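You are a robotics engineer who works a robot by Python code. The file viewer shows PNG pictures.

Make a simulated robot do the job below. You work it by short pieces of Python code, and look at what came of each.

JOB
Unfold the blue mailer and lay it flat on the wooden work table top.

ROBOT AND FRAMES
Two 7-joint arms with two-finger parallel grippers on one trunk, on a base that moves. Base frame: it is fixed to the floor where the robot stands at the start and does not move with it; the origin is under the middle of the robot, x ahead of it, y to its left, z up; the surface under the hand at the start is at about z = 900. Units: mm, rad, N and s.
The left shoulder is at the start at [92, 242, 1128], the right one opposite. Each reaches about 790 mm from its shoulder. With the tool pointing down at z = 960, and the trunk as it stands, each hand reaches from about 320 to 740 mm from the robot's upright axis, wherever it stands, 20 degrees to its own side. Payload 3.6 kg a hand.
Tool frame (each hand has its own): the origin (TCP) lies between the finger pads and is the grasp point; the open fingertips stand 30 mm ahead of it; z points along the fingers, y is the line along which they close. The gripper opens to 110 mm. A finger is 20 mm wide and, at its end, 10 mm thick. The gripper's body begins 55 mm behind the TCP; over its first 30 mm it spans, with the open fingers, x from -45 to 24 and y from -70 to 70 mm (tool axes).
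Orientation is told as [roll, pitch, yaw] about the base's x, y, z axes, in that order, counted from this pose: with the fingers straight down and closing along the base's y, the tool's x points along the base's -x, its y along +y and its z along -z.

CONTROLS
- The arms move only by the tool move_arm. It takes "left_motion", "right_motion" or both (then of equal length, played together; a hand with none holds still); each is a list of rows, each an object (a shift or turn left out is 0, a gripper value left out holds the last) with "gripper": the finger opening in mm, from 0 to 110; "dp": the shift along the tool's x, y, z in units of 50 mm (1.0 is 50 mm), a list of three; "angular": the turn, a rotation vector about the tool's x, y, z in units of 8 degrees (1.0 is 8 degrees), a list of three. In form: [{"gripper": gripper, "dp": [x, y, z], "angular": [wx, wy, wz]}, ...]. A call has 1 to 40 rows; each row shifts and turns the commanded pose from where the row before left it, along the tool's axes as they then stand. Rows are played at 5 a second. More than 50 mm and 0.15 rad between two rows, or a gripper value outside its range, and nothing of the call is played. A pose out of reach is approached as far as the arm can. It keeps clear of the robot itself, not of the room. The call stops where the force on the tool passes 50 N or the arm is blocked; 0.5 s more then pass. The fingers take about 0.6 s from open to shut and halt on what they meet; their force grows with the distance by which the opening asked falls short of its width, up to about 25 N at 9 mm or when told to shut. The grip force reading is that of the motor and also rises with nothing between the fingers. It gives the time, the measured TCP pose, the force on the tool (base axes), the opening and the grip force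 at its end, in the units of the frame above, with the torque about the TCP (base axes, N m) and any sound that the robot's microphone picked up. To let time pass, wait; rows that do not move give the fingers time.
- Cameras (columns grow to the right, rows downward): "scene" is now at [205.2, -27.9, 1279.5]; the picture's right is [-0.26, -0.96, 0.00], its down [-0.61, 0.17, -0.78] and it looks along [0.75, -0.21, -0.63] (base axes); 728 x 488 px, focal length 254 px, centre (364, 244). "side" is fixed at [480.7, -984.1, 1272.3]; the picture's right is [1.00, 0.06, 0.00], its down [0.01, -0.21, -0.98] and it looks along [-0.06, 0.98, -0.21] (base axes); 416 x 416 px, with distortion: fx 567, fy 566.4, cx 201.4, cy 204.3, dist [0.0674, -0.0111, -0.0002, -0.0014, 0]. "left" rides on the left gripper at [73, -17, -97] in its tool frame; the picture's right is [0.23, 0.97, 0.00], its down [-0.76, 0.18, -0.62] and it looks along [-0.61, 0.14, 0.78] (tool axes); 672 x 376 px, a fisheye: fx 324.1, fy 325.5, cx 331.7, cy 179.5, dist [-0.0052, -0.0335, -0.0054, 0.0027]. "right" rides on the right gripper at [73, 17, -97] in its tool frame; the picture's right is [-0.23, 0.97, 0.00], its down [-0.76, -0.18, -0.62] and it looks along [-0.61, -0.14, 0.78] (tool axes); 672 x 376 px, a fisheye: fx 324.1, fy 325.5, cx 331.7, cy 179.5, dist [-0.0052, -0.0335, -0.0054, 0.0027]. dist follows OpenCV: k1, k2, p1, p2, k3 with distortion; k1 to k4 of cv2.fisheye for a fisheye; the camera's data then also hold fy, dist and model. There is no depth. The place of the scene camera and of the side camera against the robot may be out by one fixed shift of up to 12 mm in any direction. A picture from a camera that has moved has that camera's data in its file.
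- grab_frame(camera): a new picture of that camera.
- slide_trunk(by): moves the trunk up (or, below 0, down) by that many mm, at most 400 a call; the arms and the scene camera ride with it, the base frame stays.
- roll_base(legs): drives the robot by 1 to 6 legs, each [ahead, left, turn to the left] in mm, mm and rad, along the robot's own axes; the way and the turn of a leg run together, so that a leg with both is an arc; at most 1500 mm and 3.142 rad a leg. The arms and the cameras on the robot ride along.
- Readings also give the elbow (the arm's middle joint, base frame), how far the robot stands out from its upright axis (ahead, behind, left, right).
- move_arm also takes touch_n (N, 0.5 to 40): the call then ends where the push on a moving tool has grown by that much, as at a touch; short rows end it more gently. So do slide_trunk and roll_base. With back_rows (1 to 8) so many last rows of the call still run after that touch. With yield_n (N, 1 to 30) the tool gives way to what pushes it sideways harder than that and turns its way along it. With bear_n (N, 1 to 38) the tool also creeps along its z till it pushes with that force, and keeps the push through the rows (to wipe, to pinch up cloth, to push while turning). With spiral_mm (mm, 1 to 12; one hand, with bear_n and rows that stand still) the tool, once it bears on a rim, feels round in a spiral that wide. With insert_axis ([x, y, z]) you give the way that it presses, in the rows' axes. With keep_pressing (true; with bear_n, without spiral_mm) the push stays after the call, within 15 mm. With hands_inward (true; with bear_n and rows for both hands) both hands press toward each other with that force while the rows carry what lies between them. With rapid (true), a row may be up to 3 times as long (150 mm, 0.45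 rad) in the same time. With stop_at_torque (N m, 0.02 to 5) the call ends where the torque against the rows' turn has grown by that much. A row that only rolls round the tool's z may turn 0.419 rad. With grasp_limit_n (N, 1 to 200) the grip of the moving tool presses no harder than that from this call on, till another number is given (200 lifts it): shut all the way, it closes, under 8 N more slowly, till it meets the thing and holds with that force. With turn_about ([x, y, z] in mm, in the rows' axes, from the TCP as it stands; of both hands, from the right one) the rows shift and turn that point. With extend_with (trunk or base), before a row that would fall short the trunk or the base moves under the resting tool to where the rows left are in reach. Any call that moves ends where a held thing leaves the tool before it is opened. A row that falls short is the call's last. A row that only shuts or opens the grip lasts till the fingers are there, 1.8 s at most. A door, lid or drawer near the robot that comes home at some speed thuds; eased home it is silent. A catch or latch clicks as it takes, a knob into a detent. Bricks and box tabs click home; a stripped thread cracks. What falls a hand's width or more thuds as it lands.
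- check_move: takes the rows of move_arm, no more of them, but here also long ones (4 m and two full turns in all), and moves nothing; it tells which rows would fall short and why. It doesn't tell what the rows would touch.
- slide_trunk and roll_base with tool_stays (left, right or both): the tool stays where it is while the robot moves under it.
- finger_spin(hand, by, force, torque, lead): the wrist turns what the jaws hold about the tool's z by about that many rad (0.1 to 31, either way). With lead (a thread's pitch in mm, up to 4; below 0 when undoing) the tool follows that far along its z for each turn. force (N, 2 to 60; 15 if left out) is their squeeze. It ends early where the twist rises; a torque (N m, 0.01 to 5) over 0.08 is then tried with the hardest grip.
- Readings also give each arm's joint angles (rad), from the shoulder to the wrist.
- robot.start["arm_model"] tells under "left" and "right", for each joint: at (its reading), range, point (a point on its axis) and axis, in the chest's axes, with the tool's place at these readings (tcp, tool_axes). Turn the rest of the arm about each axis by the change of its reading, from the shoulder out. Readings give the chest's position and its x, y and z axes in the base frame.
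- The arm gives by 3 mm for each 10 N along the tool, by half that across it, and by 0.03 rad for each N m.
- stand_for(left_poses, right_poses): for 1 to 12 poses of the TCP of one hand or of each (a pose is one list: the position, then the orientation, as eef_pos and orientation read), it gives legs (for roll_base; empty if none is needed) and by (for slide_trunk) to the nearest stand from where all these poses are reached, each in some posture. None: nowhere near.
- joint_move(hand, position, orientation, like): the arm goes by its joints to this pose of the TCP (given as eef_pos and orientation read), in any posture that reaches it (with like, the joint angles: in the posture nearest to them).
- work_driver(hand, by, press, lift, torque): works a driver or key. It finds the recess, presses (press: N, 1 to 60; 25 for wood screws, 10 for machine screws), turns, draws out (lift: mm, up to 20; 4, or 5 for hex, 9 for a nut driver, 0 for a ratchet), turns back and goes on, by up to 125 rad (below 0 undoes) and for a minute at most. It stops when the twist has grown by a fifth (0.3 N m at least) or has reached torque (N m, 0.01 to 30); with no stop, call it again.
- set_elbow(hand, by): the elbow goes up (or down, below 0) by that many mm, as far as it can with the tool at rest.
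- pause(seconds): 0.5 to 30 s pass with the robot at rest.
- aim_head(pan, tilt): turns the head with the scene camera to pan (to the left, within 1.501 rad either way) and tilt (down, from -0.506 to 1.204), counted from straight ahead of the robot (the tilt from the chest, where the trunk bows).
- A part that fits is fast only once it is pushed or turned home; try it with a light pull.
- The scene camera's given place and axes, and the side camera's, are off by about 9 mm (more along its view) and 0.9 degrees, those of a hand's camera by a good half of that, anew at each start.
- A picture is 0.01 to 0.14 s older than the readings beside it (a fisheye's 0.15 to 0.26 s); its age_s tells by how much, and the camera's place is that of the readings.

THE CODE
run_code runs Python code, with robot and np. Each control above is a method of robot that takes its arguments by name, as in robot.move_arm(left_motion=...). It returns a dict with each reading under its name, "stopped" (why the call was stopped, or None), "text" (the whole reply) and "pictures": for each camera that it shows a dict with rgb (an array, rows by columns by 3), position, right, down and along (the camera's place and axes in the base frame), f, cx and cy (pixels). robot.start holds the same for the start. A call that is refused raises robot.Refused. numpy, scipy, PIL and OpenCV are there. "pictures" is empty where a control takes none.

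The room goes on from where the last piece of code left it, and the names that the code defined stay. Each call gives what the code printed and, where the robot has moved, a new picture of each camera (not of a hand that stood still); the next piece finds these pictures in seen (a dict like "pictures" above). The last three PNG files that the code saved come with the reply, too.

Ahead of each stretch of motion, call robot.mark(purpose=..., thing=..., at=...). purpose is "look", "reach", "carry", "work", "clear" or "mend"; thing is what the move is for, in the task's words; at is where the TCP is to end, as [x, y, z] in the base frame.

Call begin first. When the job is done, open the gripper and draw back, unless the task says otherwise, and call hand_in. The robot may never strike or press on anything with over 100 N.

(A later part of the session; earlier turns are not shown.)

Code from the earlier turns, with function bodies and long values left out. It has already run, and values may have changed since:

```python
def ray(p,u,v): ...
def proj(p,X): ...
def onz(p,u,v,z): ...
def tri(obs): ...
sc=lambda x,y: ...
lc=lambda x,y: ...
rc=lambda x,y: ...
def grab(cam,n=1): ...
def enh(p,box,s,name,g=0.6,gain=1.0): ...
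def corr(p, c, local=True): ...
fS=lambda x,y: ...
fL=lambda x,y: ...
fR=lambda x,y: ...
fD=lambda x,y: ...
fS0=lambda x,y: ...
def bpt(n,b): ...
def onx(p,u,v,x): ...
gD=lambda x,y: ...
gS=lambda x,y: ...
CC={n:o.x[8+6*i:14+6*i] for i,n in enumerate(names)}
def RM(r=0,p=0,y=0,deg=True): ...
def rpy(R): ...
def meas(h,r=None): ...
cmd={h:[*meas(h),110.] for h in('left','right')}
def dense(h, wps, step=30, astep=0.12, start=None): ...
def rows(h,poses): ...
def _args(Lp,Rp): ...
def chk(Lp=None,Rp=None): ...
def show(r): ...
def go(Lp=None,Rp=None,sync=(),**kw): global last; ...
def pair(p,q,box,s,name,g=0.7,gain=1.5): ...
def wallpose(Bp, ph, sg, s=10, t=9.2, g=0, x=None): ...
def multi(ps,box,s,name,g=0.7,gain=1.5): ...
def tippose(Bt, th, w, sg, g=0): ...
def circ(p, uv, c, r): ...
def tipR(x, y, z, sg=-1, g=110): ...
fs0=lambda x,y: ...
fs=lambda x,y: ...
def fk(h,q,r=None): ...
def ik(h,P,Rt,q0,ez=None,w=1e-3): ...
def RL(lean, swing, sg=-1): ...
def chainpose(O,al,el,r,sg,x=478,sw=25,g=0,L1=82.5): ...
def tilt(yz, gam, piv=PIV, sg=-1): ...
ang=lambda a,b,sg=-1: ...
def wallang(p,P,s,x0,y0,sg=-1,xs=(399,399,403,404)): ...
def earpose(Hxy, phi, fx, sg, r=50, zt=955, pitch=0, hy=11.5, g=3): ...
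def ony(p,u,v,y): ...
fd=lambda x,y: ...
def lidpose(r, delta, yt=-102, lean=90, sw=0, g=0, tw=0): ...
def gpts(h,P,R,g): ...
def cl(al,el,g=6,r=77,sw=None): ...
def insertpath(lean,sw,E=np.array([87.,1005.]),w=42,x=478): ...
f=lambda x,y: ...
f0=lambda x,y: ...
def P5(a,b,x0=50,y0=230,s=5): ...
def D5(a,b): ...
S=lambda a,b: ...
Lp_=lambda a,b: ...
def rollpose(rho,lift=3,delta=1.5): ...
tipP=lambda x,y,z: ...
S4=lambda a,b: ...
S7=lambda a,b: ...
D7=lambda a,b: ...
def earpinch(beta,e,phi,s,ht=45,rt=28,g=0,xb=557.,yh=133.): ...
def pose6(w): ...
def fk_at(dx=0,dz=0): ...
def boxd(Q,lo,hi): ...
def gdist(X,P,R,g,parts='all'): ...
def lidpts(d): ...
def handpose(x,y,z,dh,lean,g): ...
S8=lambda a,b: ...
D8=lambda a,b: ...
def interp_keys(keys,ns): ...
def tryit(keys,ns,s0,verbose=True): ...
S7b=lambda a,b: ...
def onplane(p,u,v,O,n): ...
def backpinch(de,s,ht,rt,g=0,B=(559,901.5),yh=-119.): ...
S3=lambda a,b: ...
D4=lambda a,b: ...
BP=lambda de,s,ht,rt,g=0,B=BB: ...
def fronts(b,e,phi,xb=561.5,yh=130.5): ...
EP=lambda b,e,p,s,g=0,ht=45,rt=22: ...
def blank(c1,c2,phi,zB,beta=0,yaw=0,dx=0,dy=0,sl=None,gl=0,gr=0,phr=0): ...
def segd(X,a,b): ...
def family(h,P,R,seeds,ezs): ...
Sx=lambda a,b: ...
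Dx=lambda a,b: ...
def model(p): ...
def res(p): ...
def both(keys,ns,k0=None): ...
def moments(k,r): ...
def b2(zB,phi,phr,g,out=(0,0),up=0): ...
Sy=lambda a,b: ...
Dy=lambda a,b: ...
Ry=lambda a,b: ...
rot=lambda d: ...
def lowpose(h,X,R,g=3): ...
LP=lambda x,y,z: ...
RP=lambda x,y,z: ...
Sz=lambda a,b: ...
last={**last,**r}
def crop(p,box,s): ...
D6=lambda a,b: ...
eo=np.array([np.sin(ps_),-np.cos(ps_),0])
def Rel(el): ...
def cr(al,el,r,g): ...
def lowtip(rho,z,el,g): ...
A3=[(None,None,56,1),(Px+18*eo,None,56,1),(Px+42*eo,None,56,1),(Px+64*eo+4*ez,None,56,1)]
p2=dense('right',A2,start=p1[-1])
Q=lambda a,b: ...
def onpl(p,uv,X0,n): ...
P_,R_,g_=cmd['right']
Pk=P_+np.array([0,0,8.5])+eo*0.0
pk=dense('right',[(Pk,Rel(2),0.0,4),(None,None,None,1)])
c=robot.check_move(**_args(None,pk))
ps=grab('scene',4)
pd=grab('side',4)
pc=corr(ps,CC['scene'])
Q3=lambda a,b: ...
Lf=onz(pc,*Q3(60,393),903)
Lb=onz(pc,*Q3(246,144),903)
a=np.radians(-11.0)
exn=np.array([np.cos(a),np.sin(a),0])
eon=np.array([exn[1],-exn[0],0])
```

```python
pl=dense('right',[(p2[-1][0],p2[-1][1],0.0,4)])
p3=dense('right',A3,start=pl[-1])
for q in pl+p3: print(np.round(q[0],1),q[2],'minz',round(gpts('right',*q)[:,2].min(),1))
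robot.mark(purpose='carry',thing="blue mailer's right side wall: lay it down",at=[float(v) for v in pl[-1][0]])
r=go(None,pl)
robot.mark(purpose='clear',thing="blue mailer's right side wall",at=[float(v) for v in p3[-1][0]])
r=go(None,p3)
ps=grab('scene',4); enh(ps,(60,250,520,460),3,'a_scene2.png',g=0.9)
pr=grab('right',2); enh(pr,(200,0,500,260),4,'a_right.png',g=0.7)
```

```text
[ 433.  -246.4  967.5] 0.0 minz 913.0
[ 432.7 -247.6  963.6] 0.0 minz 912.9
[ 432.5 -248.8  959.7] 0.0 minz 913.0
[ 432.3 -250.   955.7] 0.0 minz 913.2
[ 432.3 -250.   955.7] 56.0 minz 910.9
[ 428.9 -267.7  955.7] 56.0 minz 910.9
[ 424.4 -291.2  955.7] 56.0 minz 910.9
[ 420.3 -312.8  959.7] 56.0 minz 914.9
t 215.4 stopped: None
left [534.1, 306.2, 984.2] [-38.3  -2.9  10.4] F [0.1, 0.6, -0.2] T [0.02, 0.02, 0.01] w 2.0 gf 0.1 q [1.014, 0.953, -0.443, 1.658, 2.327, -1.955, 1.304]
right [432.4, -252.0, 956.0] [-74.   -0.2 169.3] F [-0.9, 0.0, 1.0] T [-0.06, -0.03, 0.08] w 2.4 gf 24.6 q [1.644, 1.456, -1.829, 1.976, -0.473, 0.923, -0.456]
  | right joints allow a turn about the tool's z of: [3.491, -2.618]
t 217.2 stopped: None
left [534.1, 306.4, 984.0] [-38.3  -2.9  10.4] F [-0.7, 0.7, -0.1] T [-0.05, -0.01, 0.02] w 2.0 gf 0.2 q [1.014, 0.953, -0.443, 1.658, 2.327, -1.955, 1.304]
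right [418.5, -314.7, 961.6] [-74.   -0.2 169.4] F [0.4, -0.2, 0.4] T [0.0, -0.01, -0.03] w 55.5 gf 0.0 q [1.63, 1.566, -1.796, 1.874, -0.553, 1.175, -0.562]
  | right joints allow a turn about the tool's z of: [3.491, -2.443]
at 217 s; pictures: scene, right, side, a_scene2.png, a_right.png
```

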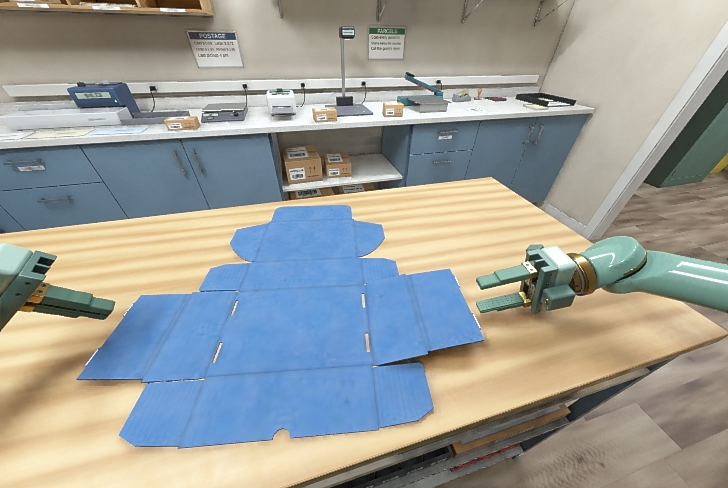

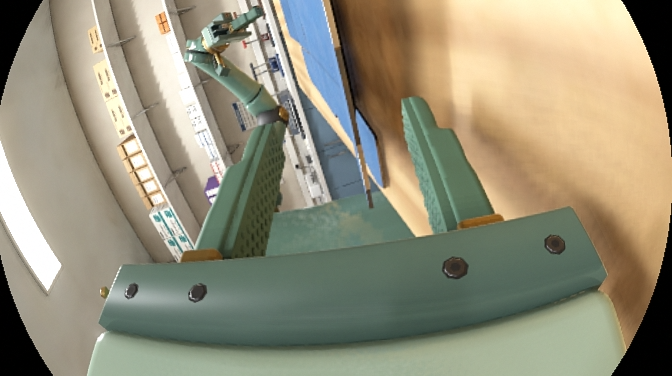

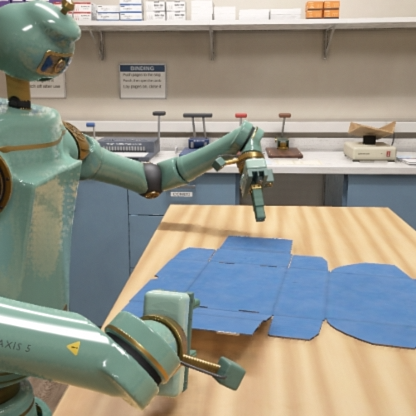

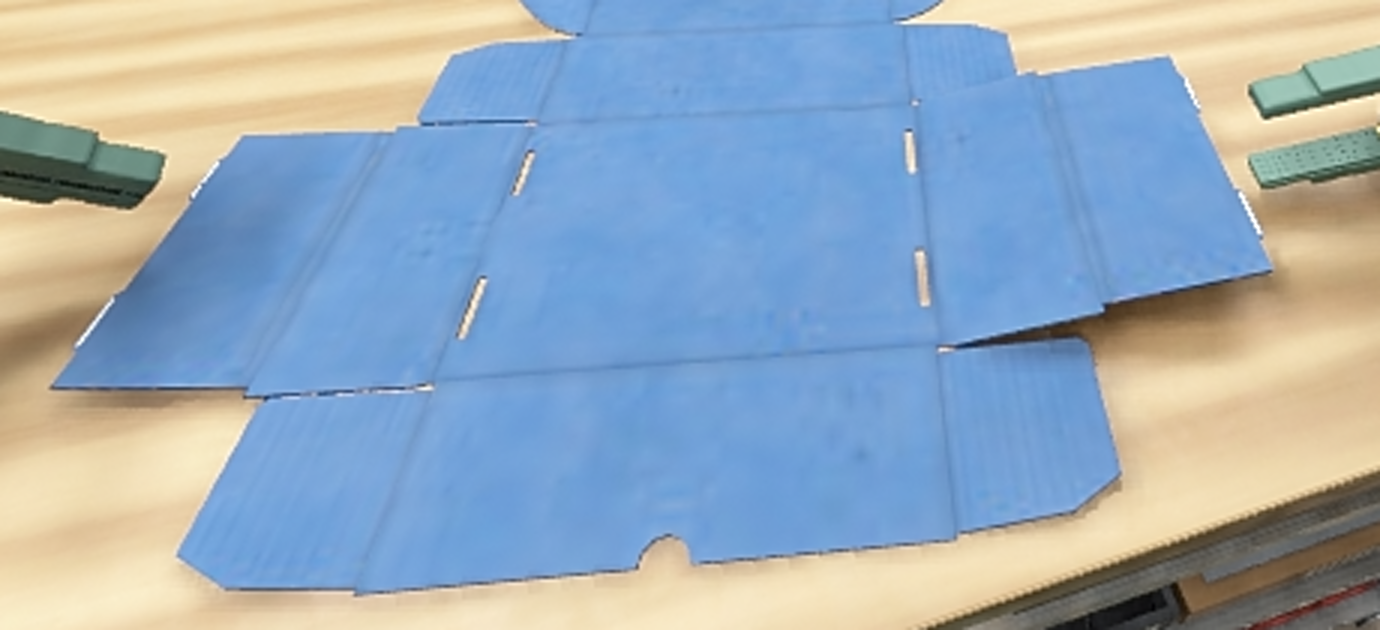

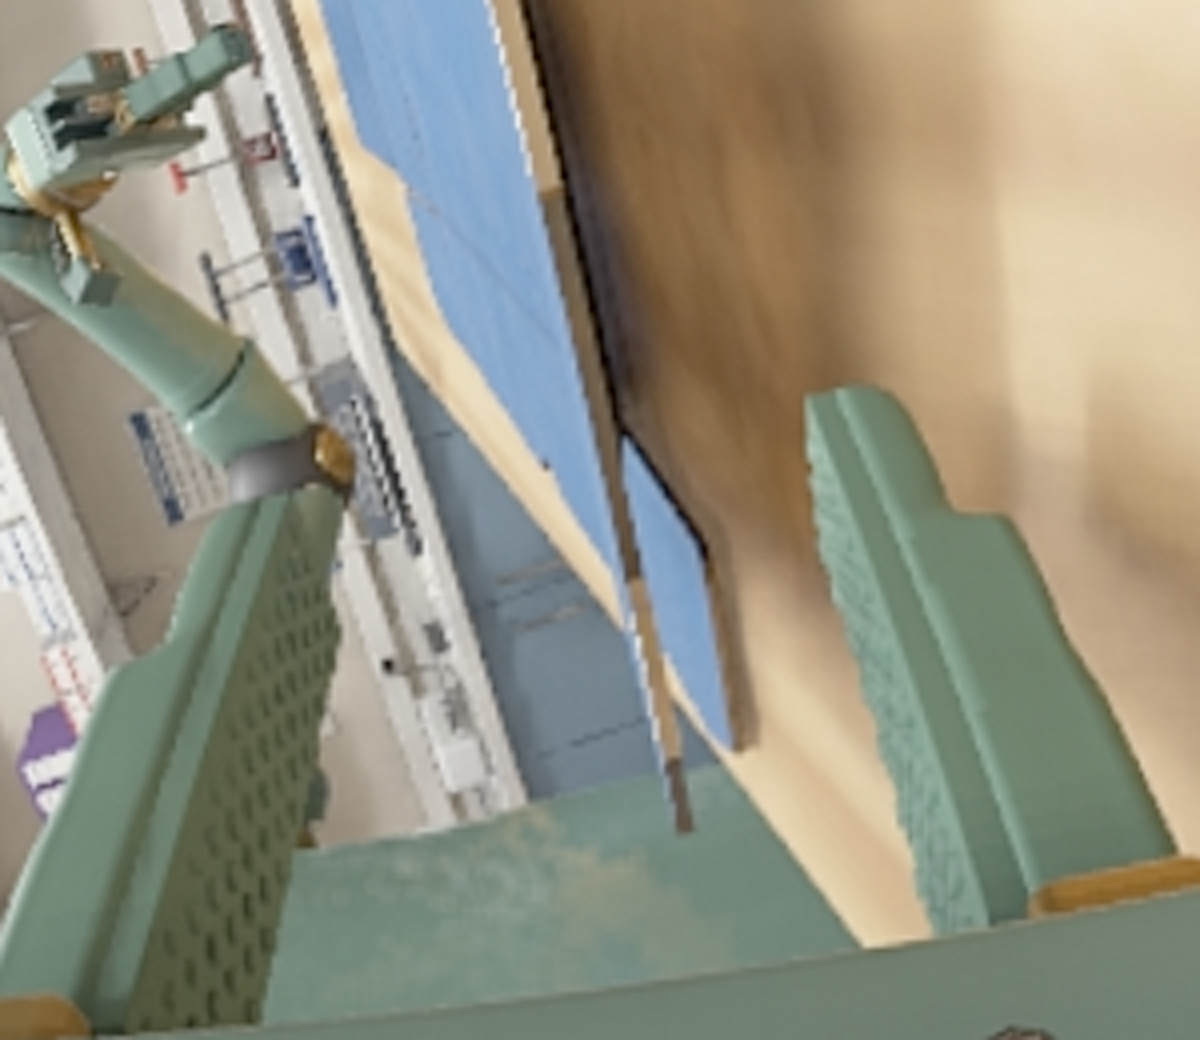

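```python
pc=corr(ps,CC['scene'])
def prof(pc,Q,front,back):
    HLf=onz(pc,*Q(*front[2]),903); HRf=onz(pc,*Q(*front[3]),903); HLb=onz(pc,*Q(*back[2]),903); HRb=onz(pc,*Q(*back[3]),903)
    print('hinges',HLf,HRf,HLb,HRb)
    out={}
    for side,A,B,pts,sg in [('front',HLf,HRf,front,1),('back',HLb,HRb,back,-1)]:
        e=(B-A)/np.linalg.norm(B-A); n=np.array([-e[1],e[0],0])
        W=np.array([onpl(pc,Q(*p_),A+(sg*3*n if i in(0,5) else 0),n) for i,p_ in enumerate(pts)])
        rho=(W-A)@e; h=W[:,2]-903; out[side]=W
        print(side,'yaw',round(np.degrees(np.arctan2(n[1],n[0])),1),np.round(rho,1),'h',np.round(h,1),'len',np.round(np.hypot(np.diff(rho),np.diff(h)),1),'ang',np.round(np.degrees(np.arctan2(np.diff(h),np.diff(rho))),1))
    return out
W=prof(pc,Q3,[(52,385),(246,396),(433,383),(941,346),(1103,311),(1272,269)],[(243,136),(398,128),(535,124),(917,104),(1032,73),(1169,57)])
print(W)
pd=grab('side',4); enh(pd,(110,220,416,360),4,'a_side2.png',g=0.9)
pl_=grab('left',2); enh(pl_,(0,0,672,376),2,'a_left.png',g=0.8)
```

```text
hinges [426.54 156.19 903.  ] [379.16 -88.14 903.  ] [587.29 125.71 903.  ] [ 539.59 -120.06  903.  ]
front yaw -11.0 [-163.6  -86.3   -0.   248.9  328.7  409.1] h [18.7  0.6 -0.  -0.  24.2 47.8] len [ 79.5  86.3 248.9  83.4  83.8] ang [-13.1  -0.4   0.   16.9  16.3]
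back yaw -11.0 [-176.1  -84.8    0.   250.4  326.3  415.3] h [ 6.4  3.   0.   0.  24.4 36.1] len [ 91.4  84.9 250.4  79.7  89.8] ang [-2.1 -2.   0.  17.8  7.5]
{'front': array([[ 460.64,  316.27,  921.71],
       [ 442.96,  240.87,  903.63],
       [ 426.54,  156.19,  903.  ],
       [ 379.16,  -88.14,  903.  ],
       [ 363.97, -166.52,  927.21],
       [ 351.61, -246.02,  950.76]]), 'back': array([[ 617.91,  299.19,  909.42],
       [ 603.46,  209.  ,  906.02],
       [ 587.29,  125.71,  903.  ],
       [ 539.59, -120.06,  903.  ],
       [ 525.12, -194.58,  927.4 ],
       [ 505.21, -281.41,  939.11]])}
at 217 s; pictures: a_side2.png, a_left.png
```

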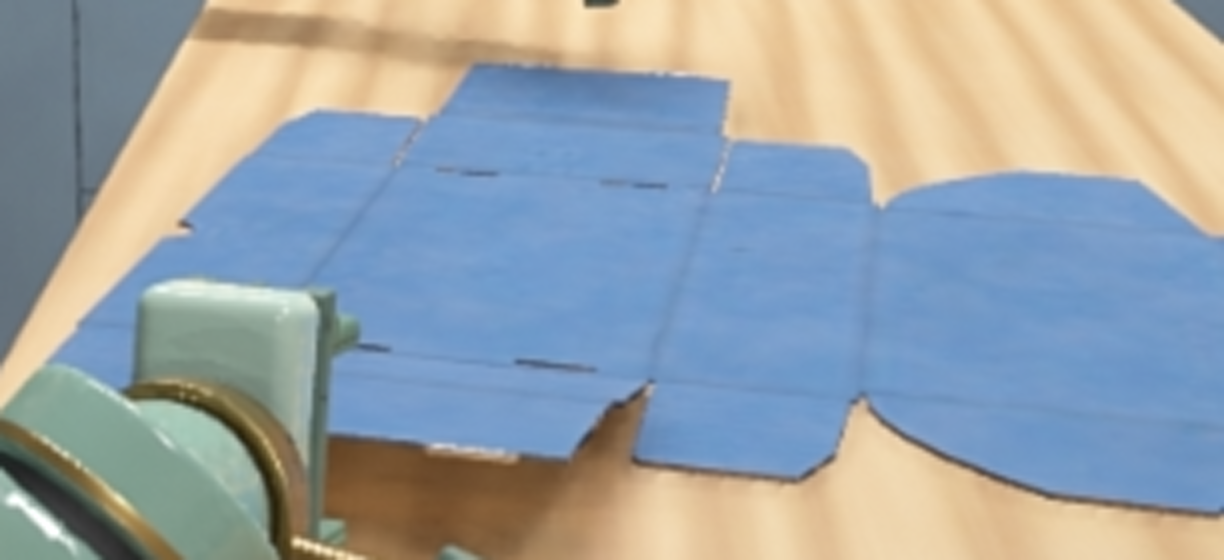

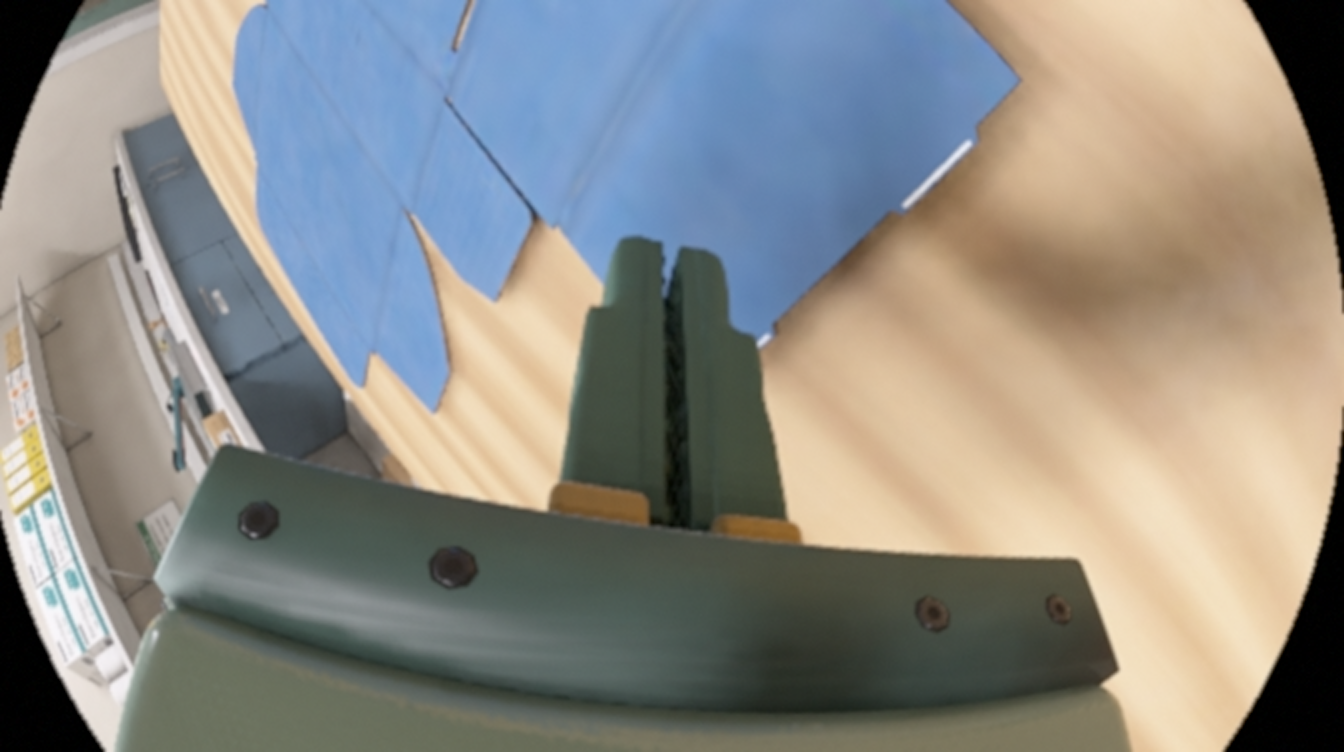

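```python
HR=np.array([459.4,-104.1,0]); HL=np.array([506.9,141.0,0])
def RQ(rho,z,el=50,g=3): return lowpose('right',HR+eon*rho+np.array([0,1.5,z]),Rel(el),g)
def LQ(rho,z): X=HL-eon*rho; return LP(X[0],X[1],z)
wr=[(*RQ(192,948,28,25),2),(*RQ(166,960,43),2),(*RQ(150,949),1),(*RQ(153,916),3),(*RQ(154,902.5),3),(None,None,None,2)]
rel_r=[(*RQ(154,920),6),(*RQ(156,945),2)]
wl=[(None,None,None,3),(*LQ(153,916),5),(*LQ(153,902),3),(None,None,None,2)]
rel_l=[(*LQ(153,917),6),(*LQ(156,945),2)]
pR=dense('right',wr); pL=dense('left',wl)
pR2=dense('right',rel_r,start=pR[-1]); pL2=dense('left',rel_l,start=pL[-1])
print(len(pR),len(pL))
for q,ql in zip(pR+pR2,pL+pL2):
    G=gpts('right',*q); i=G[:,2].argmin(); Gl=gpts('left',*ql); j=Gl[:,2].argmin()
    print(np.round(q[0],1),round(q[2]),'low rho',round((G[i]-HR)@eon),'z',round(G[i,2],1),'| L',np.round(ql[0],1),round(-(Gl[j]-HL)@eon),round(Gl[j,2],1))
c=robot.check_move(**_args(pL+pL2,pR+pR2)); print(c['text'])
```

```text
13 13
[ 420.  -309.8  970.8] 40 low rho 193 z 931.6 | L [533.7 306.2 983.2] 155 952.0
[ 419.8 -306.7  982. ] 25 low rho 191 z 948.0 | L [533.7 306.2 983.2] 155 952.0
[ 422.4 -293.1  985.4] 14 low rho 178 z 954.1 | L [533.7 306.2 983.2] 155 952.0
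[ 425.1 -279.4  988.9] 3 low rho 165 z 960.0 | L [533.5 305.  976. ] 154 944.8
[ 428.8 -260.1  979.4] 3 low rho 149 z 949.0 | L [533.3 303.9 968.8] 152 937.6
[ 428.6 -261.1  968.4] 3 low rho 150 z 938.0 | L [533.1 302.7 961.6] 151 930.4
[ 428.4 -262.1  957.4] 3 low rho 151 z 927.0 | L [533.  301.5 954.4] 150 923.2
[ 428.2 -263.1  946.4] 3 low rho 152 z 916.0 | L [532.8 300.4 947.2] 149 916.0
[ 428.2 -263.4  941.9] 3 low rho 152 z 911.5 | L [532.8 300.4 942.5] 149 911.3
[ 428.1 -263.7  937.4] 3 low rho 152 z 907.0 | L [532.8 300.4 937.8] 149 906.7
[ 428.1 -264.1  932.9] 3 low rho 153 z 902.5 | L [532.8 300.4 933.2] 149 902.0
[ 428.1 -264.1  932.9] 3 low rho 153 z 902.5 | L [532.8 300.4 933.2] 149 902.0
[ 428.1 -264.1  932.9] 3 low rho 153 z 902.5 | L [532.8 300.4 933.2] 149 902.0
[ 428.1 -264.1  935.8] 3 low rho 153 z 905.4 | L [532.8 300.4 935.7] 149 904.5
[ 428.1 -264.1  938.7] 3 low rho 153 z 908.3 | L [532.8 300.4 938.2] 149 907.0
[ 428.1 -264.1  941.6] 3 low rho 153 z 911.2 | L [532.8 300.4 940.7] 149 909.5
[ 428.1 -264.1  944.5] 3 low rho 153 z 914.2 | L [532.8 300.4 943.2] 149 912.0
[ 428.1 -264.1  947.5] 3 low rho 153 z 917.1 | L [532.8 300.4 945.7] 149 914.5
[ 428.1 -264.1  950.4] 3 low rho 153 z 920.0 | L [532.8 300.4 948.2] 149 917.0
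[ 427.9 -265.   962.9] 3 low rho 154 z 932.5 | L [533.1 301.9 962.2] 150 931.0
[ 427.7 -266.   975.4] 3 low rho 155 z 945.0 | L [533.4 303.3 976.2] 152 945.0
every row is in reach
at 217 s; pictures: scene, side
```

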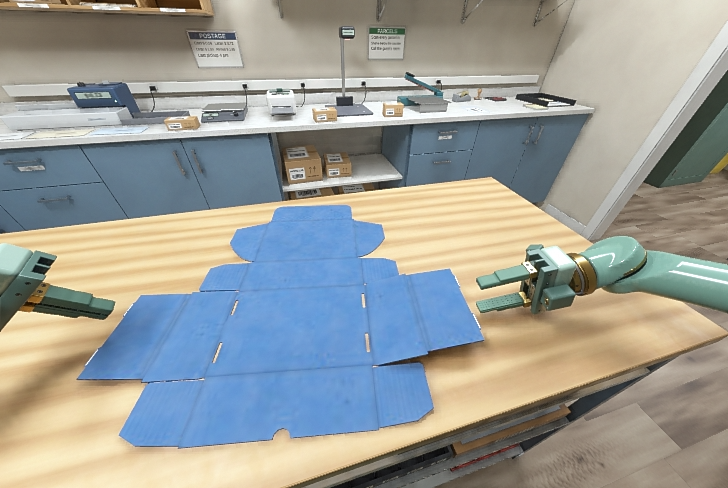

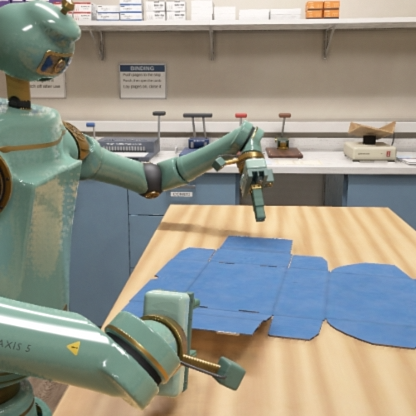

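```python
robot.mark(purpose='reach',thing="blue mailer's side walls (free edges)",at=[float(v) for v in pR[4][0]])
r=go(pL[:5],pR[:5])
robot.mark(purpose='work',thing="blue mailer's side walls: press them flat",at=[float(v) for v in pR[-1][0]])
r=go(pL[5:],pR[5:])
ps=grab('scene',3); enh(ps,(60,250,520,460),3,'a_scene1.png',g=0.9)
if not r['stopped']:
    robot.mark(purpose='clear',thing="blue mailer's side walls",at=[float(v) for v in pR2[-1][0]])
    r=go(pL2,pR2)
    ps=grab('scene',4); enh(ps,(60,250,520,460),3,'a_scene2.png',g=0.9)
    pd=grab('side',4); enh(pd,(110,220,416,360),4,'a_side2.png',g=0.9)
```

```text
t 218.7 stopped: None
left [534.8, 303.9, 968.3] [-38.3  -2.9  10.4] F [0.0, -0.5, 0.1] T [-0.04, -0.05, 0.01] w 2.0 gf 0.0 q [0.974, 0.942, -0.435, 1.658, 2.29, -1.925, 1.271]
right [429.6, -262.6, 981.7] [-39.9  -0.3 169.4] F [-0.4, -0.2, -0.3] T [-0.01, 0.04, -0.03] w 3.2 gf 0.0 q [1.796, 1.415, -1.595, 2.117, -1.421, 1.234, 0.412]
  | left joints allow a turn about the tool's z of: [4.887, -1.92]
  | right joints allow a turn about the tool's z of: [2.443, -3.316]
t 220.4 stopped: None
left [533.5, 300.4, 933.7] [-38.5  -3.   10.5] F [1.2, 0.2, 2.6] T [0.02, -0.04, -0.02] w 1.6 gf 0.0 q [0.881, 0.922, -0.415, 1.658, 2.21, -1.857, 1.192]
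right [428.9, -265.9, 934.6] [-40.   -0.3 169.4] F [-0.7, -0.1, 2.8] T [0.02, 0.02, -0.01] w 3.2 gf 0.1 q [1.688, 1.415, -1.641, 2.101, -1.426, 1.108, 0.372]
  | left joints allow a turn about the tool's z of: [4.712, -1.92]
  | right joints allow a turn about the tool's z of: [2.618, -3.316]
t 222.4 stopped: None
left [532.5, 303.6, 977.0] [-38.3  -2.9  10.4] F [0.3, 0.2, -0.2] T [0.01, -0.01, -0.01] w 2.2 gf 0.1 q [0.993, 0.948, -0.436, 1.662, 2.307, -1.941, 1.292]
right [429.5, -267.8, 975.0] [-39.9  -0.3 169.4] F [-0.8, -0.7, -0.3] T [0.0, 0.02, 0.05] w 3.5 gf 0.0 q [1.758, 1.429, -1.573, 2.112, -1.419, 1.234, 0.387]
  | left joints allow a turn about the tool's z of: [4.887, -1.92]
  | right joints allow a turn about the tool's z of: [2.618, -3.316]
at 222 s; pictures: scene, right, left, side, a_scene1.png, a_scene2.png, a_side2.png
```

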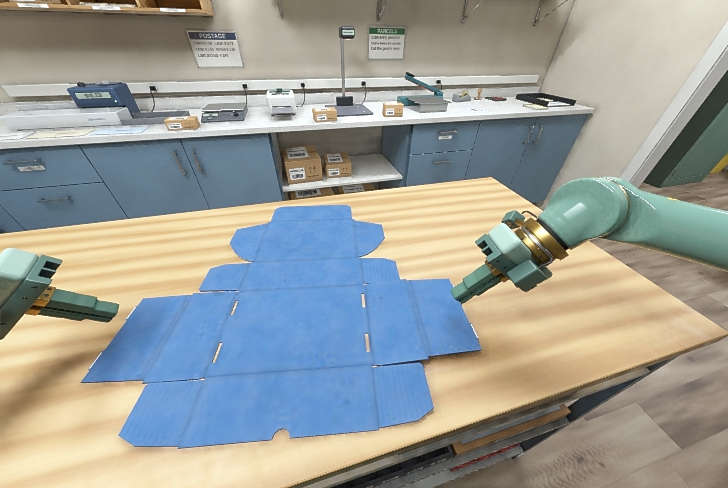

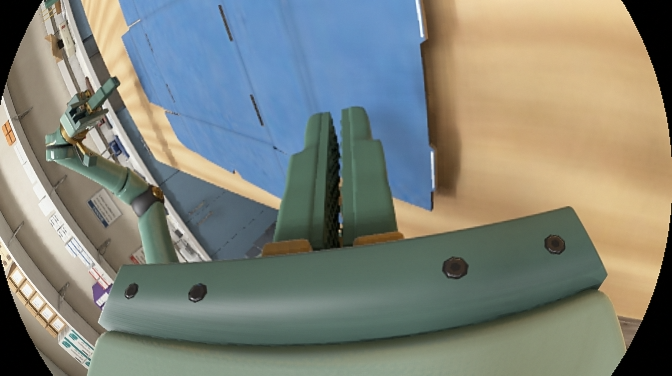

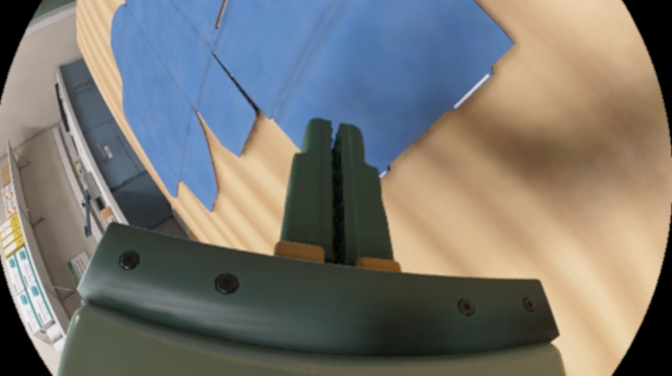

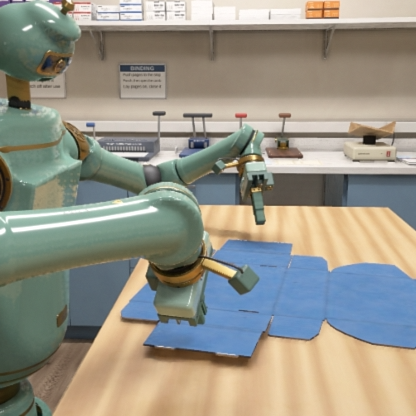

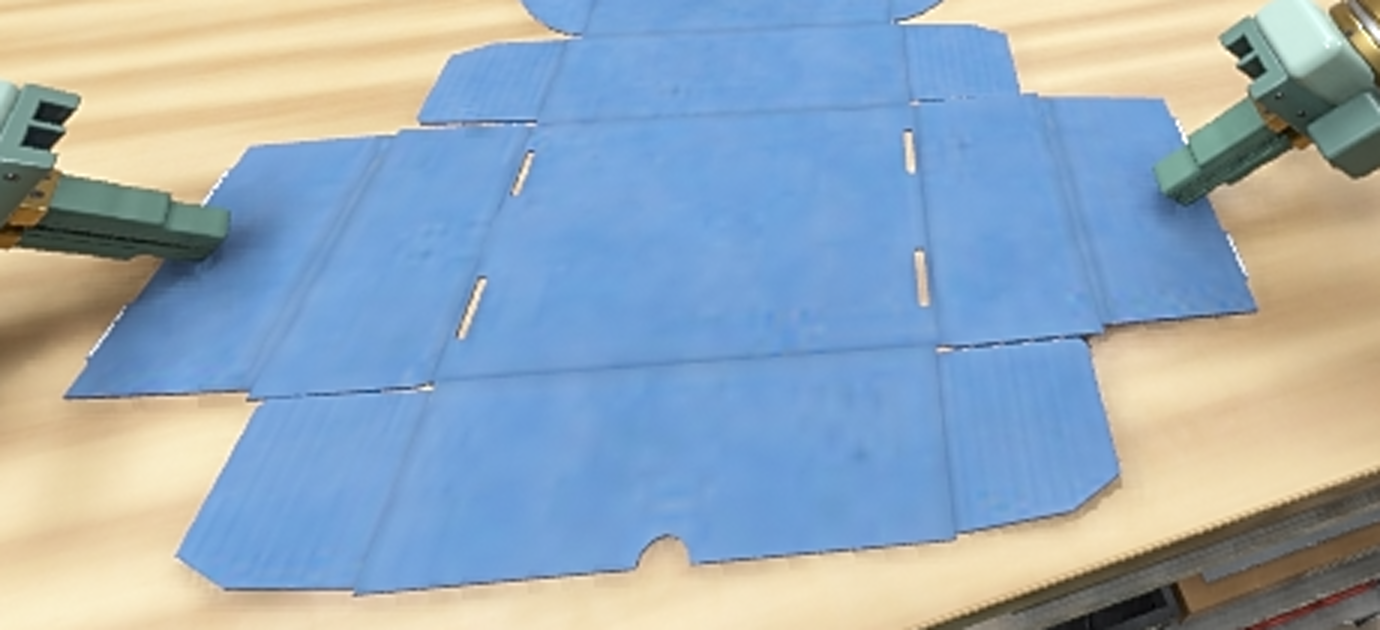

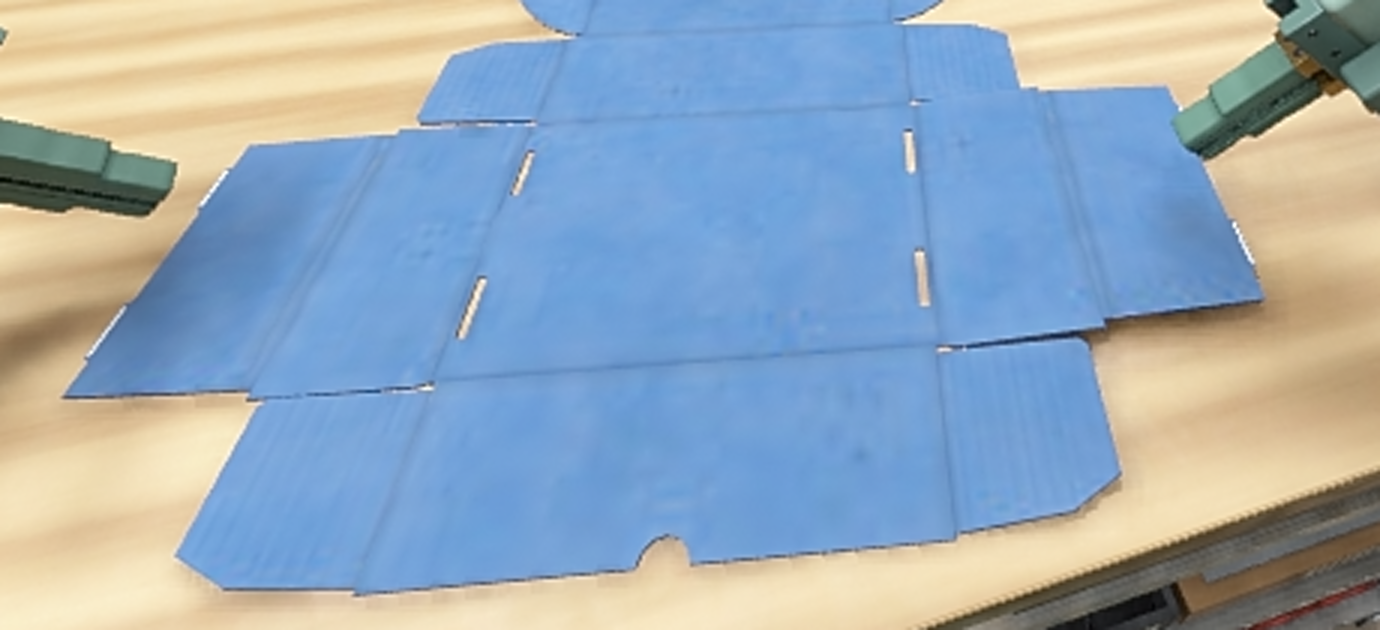

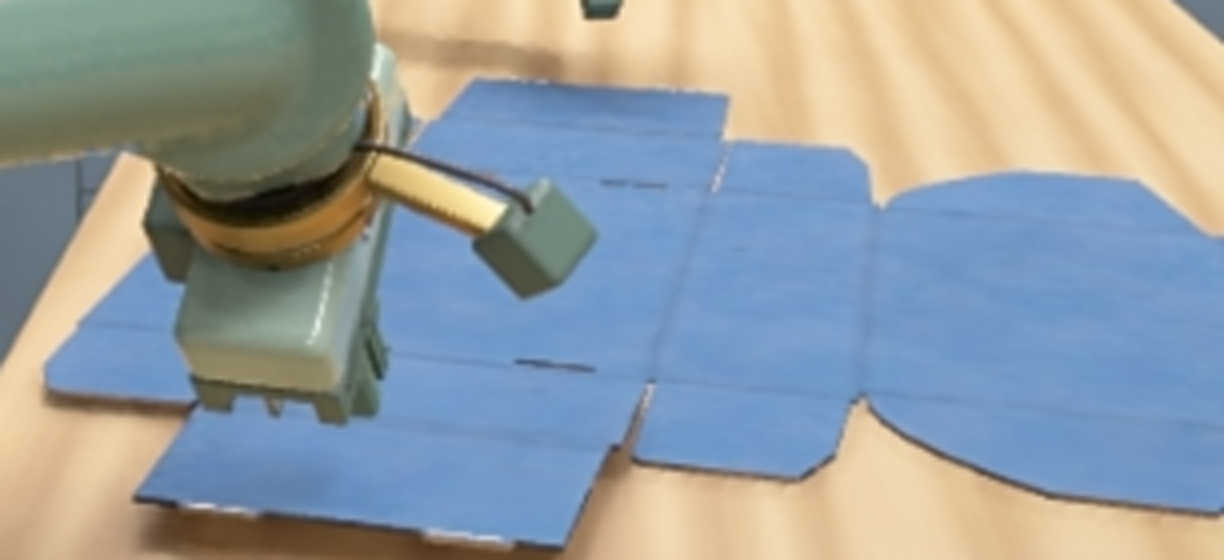

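```python
pc=corr(ps,CC['scene'])
W=prof(pc,Q3,[(63,396),(249,399),(433,383),(941,346),(1105,326),(1264,298)],[(249,146),(400,130),(535,124),(917,104),(1036,88),(1167,87)])
# pressed (edge on the table) for reference
W0=prof(pc,Q3,[(64,397),(249,399),(433,383),(941,346),(1102,332),(1256,310)],[(249,147),(400,130),(535,124),(917,104),(1035,94),(1162,99)])
pdc=corr(pd,CC['side']); Q4=lambda a,b:(110+a/4-.5,220+b/4-.5)
print(tri([(pc,*Q3(1264,298)),(pdc,*Q4(134,495))]), tri([(pc,*Q3(1167,87)),(pdc,*Q4(564,545))]))
print('ear',tri([(pc,*Q3(1121,472)),(pdc,*Q4(45,386))]))
```

```text
hinges [426.57 156.09 903.  ] [379.17 -88.21 903.  ] [587.3 125.6 903. ] [ 539.56 -120.13  903.  ]
front yaw -11.0 [-166.2  -86.6    0.   248.8  332.3  413.6] h [ 7.5 -2.6  0.   0.   8.6 19.9] len [ 80.3  86.6 248.8  83.9  82.1] ang [-7.2  1.7  0.   5.9  7.9]
back yaw -11.0 [-177.6  -84.4   -0.   250.3  330.5  420.3] h [-3.3  1.   0.   0.   9.7  7.3] len [ 93.2  84.4 250.3  80.8  89.8] ang [ 2.6 -0.7  0.   6.9 -1.6]
hinges [426.57 156.09 903.  ] [379.17 -88.21 903.  ] [587.3 125.6 903. ] [ 539.56 -120.13  903.  ]
front yaw -11.0 [-166.5  -86.6    0.   248.8  331.8  413. ] h [ 6.4 -2.6  0.   0.   2.5  7.9] len [ 80.4  86.6 248.8  83.   81.4] ang [-6.5  1.7  0.   1.7  3.8]
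back yaw -11.0 [-178.1  -84.4   -0.   250.3  330.5  419.4] h [-4.2  1.   0.   0.   3.8 -4.6] len [ 93.8  84.4 250.3  80.2  89.3] ang [ 3.2 -0.7  0.   2.7 -5.4]
(array([ 354.68, -256.  ,  913.88]), [0.4, 0.4]) (array([ 502.6 , -284.37,  913.29]), [0.6, 0.6])
ear (array([ 302.23, -148.74,  907.1 ]), [0.3, 0.3])
at 222 s; pictures: none, as the robot has not moved
```

```python
TL=np.array([490,345,1090.]); TR=np.array([410,-320,1085.])
cL=dense('left',[(cmd['left'][0]+[-6,5,32],None,20,1),(TL,None,80,4)])
cR=dense('right',[(cmd['right'][0]+[-2,-8,32],None,20,1),(TR,None,80,4)])
c=robot.check_move(**_args(cL,cR)); print(c['text'])
if 'every row is in reach' in c['text']:
    robot.mark(purpose='clear',thing='blue mailer',at=[float(v) for v in TR])
    r=go(cL,cR)
    ps=grab('scene',4); enh(ps,(40,170,560,470),2.6,'f_scene.png',g=0.9)
    pd=grab('side',4); enh(pd,(90,190,416,400),4,'f_side.png',g=0.9)
```

```text
every row is in reach
t 224.0 stopped: None
left [489.9, 344.1, 1091.0] [-38.2  -3.1  10.8] F [0.5, -0.5, -0.5] T [-0.01, -0.02, 0.0] w 79.6 gf 0.1 q [1.269, 1.154, -0.517, 1.693, 2.663, -2.11, 1.473]
right [410.9, -320.8, 1086.1] [-39.9  -0.1 169.2] F [-0.2, -0.4, 0.1] T [-0.01, 0.03, 0.0] w 79.9 gf 0.0 q [1.927, 1.522, -1.375, 2.012, -1.403, 1.688, 0.234]
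  | left joints allow a turn about the tool's z of: [4.887, -1.745]
  | right joints allow a turn about the tool's z of: [2.618, -3.142]
at 224 s; pictures: scene, right, left, side, f_scene.png, f_side.png
```

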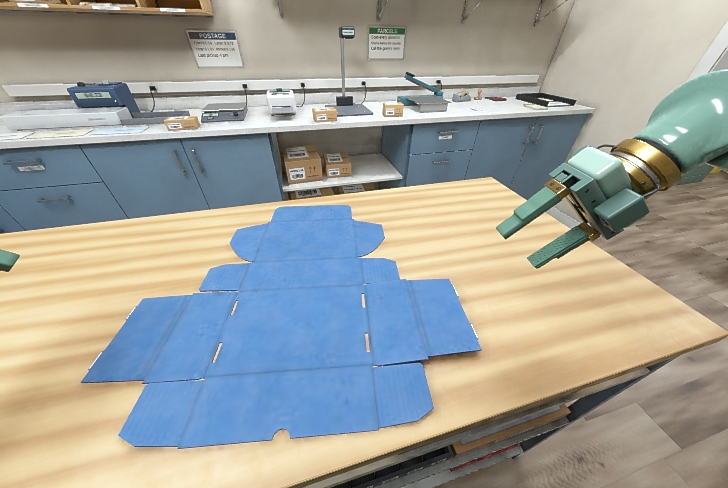

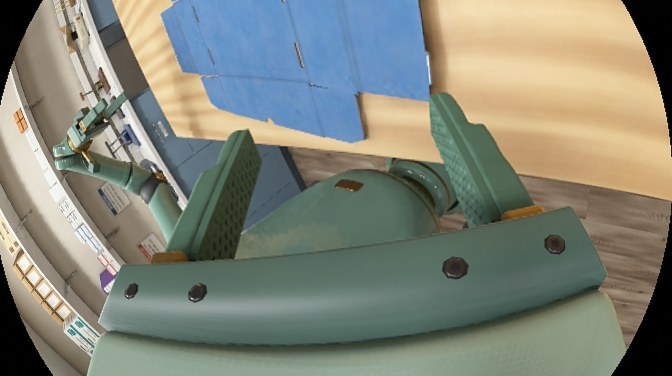

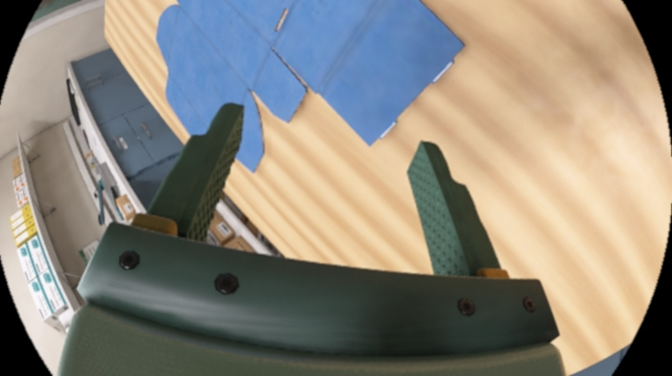

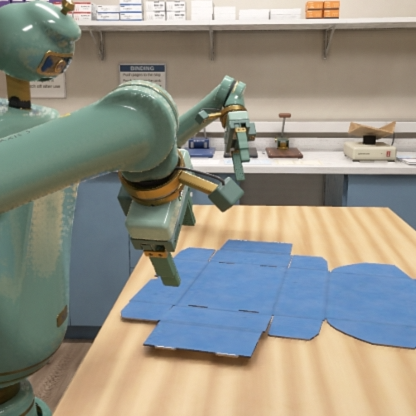

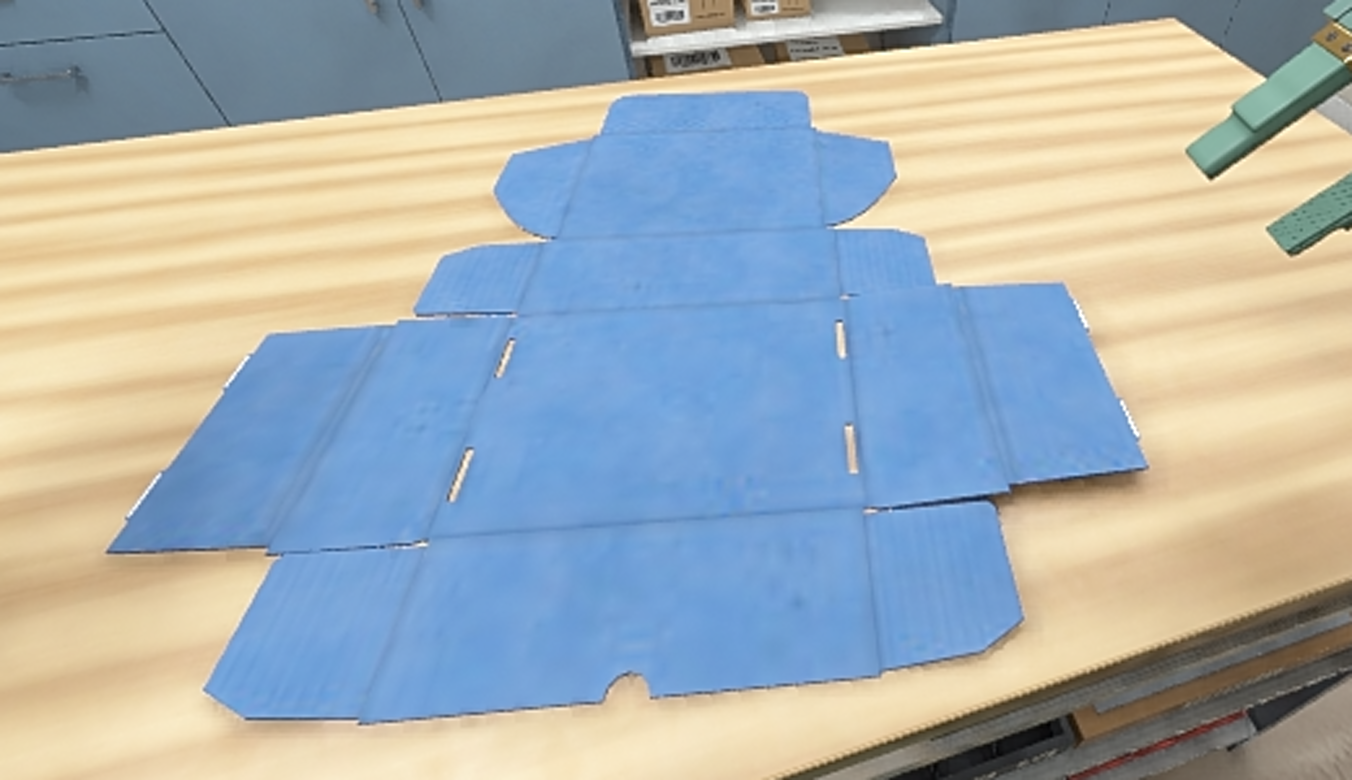

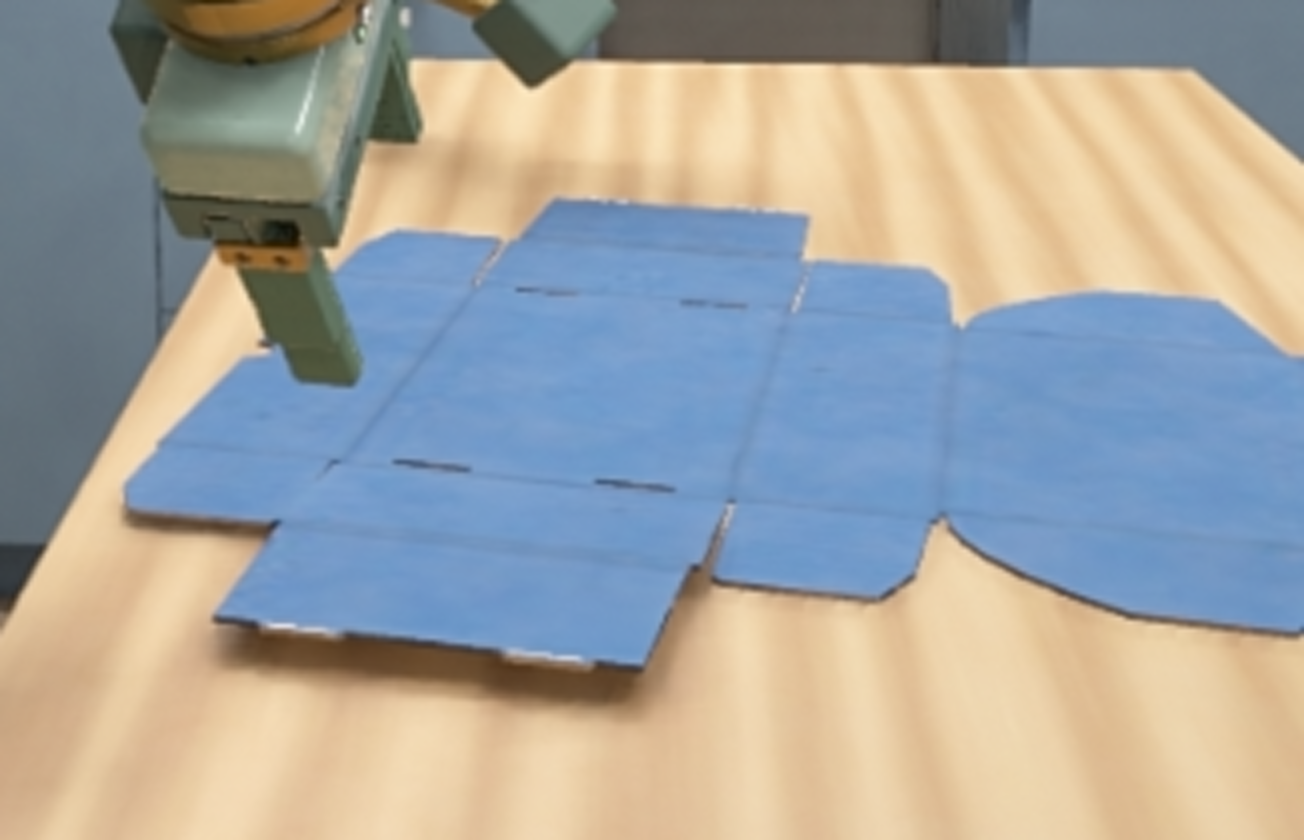

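Request:
hand_in()

```text
Handed in.
```

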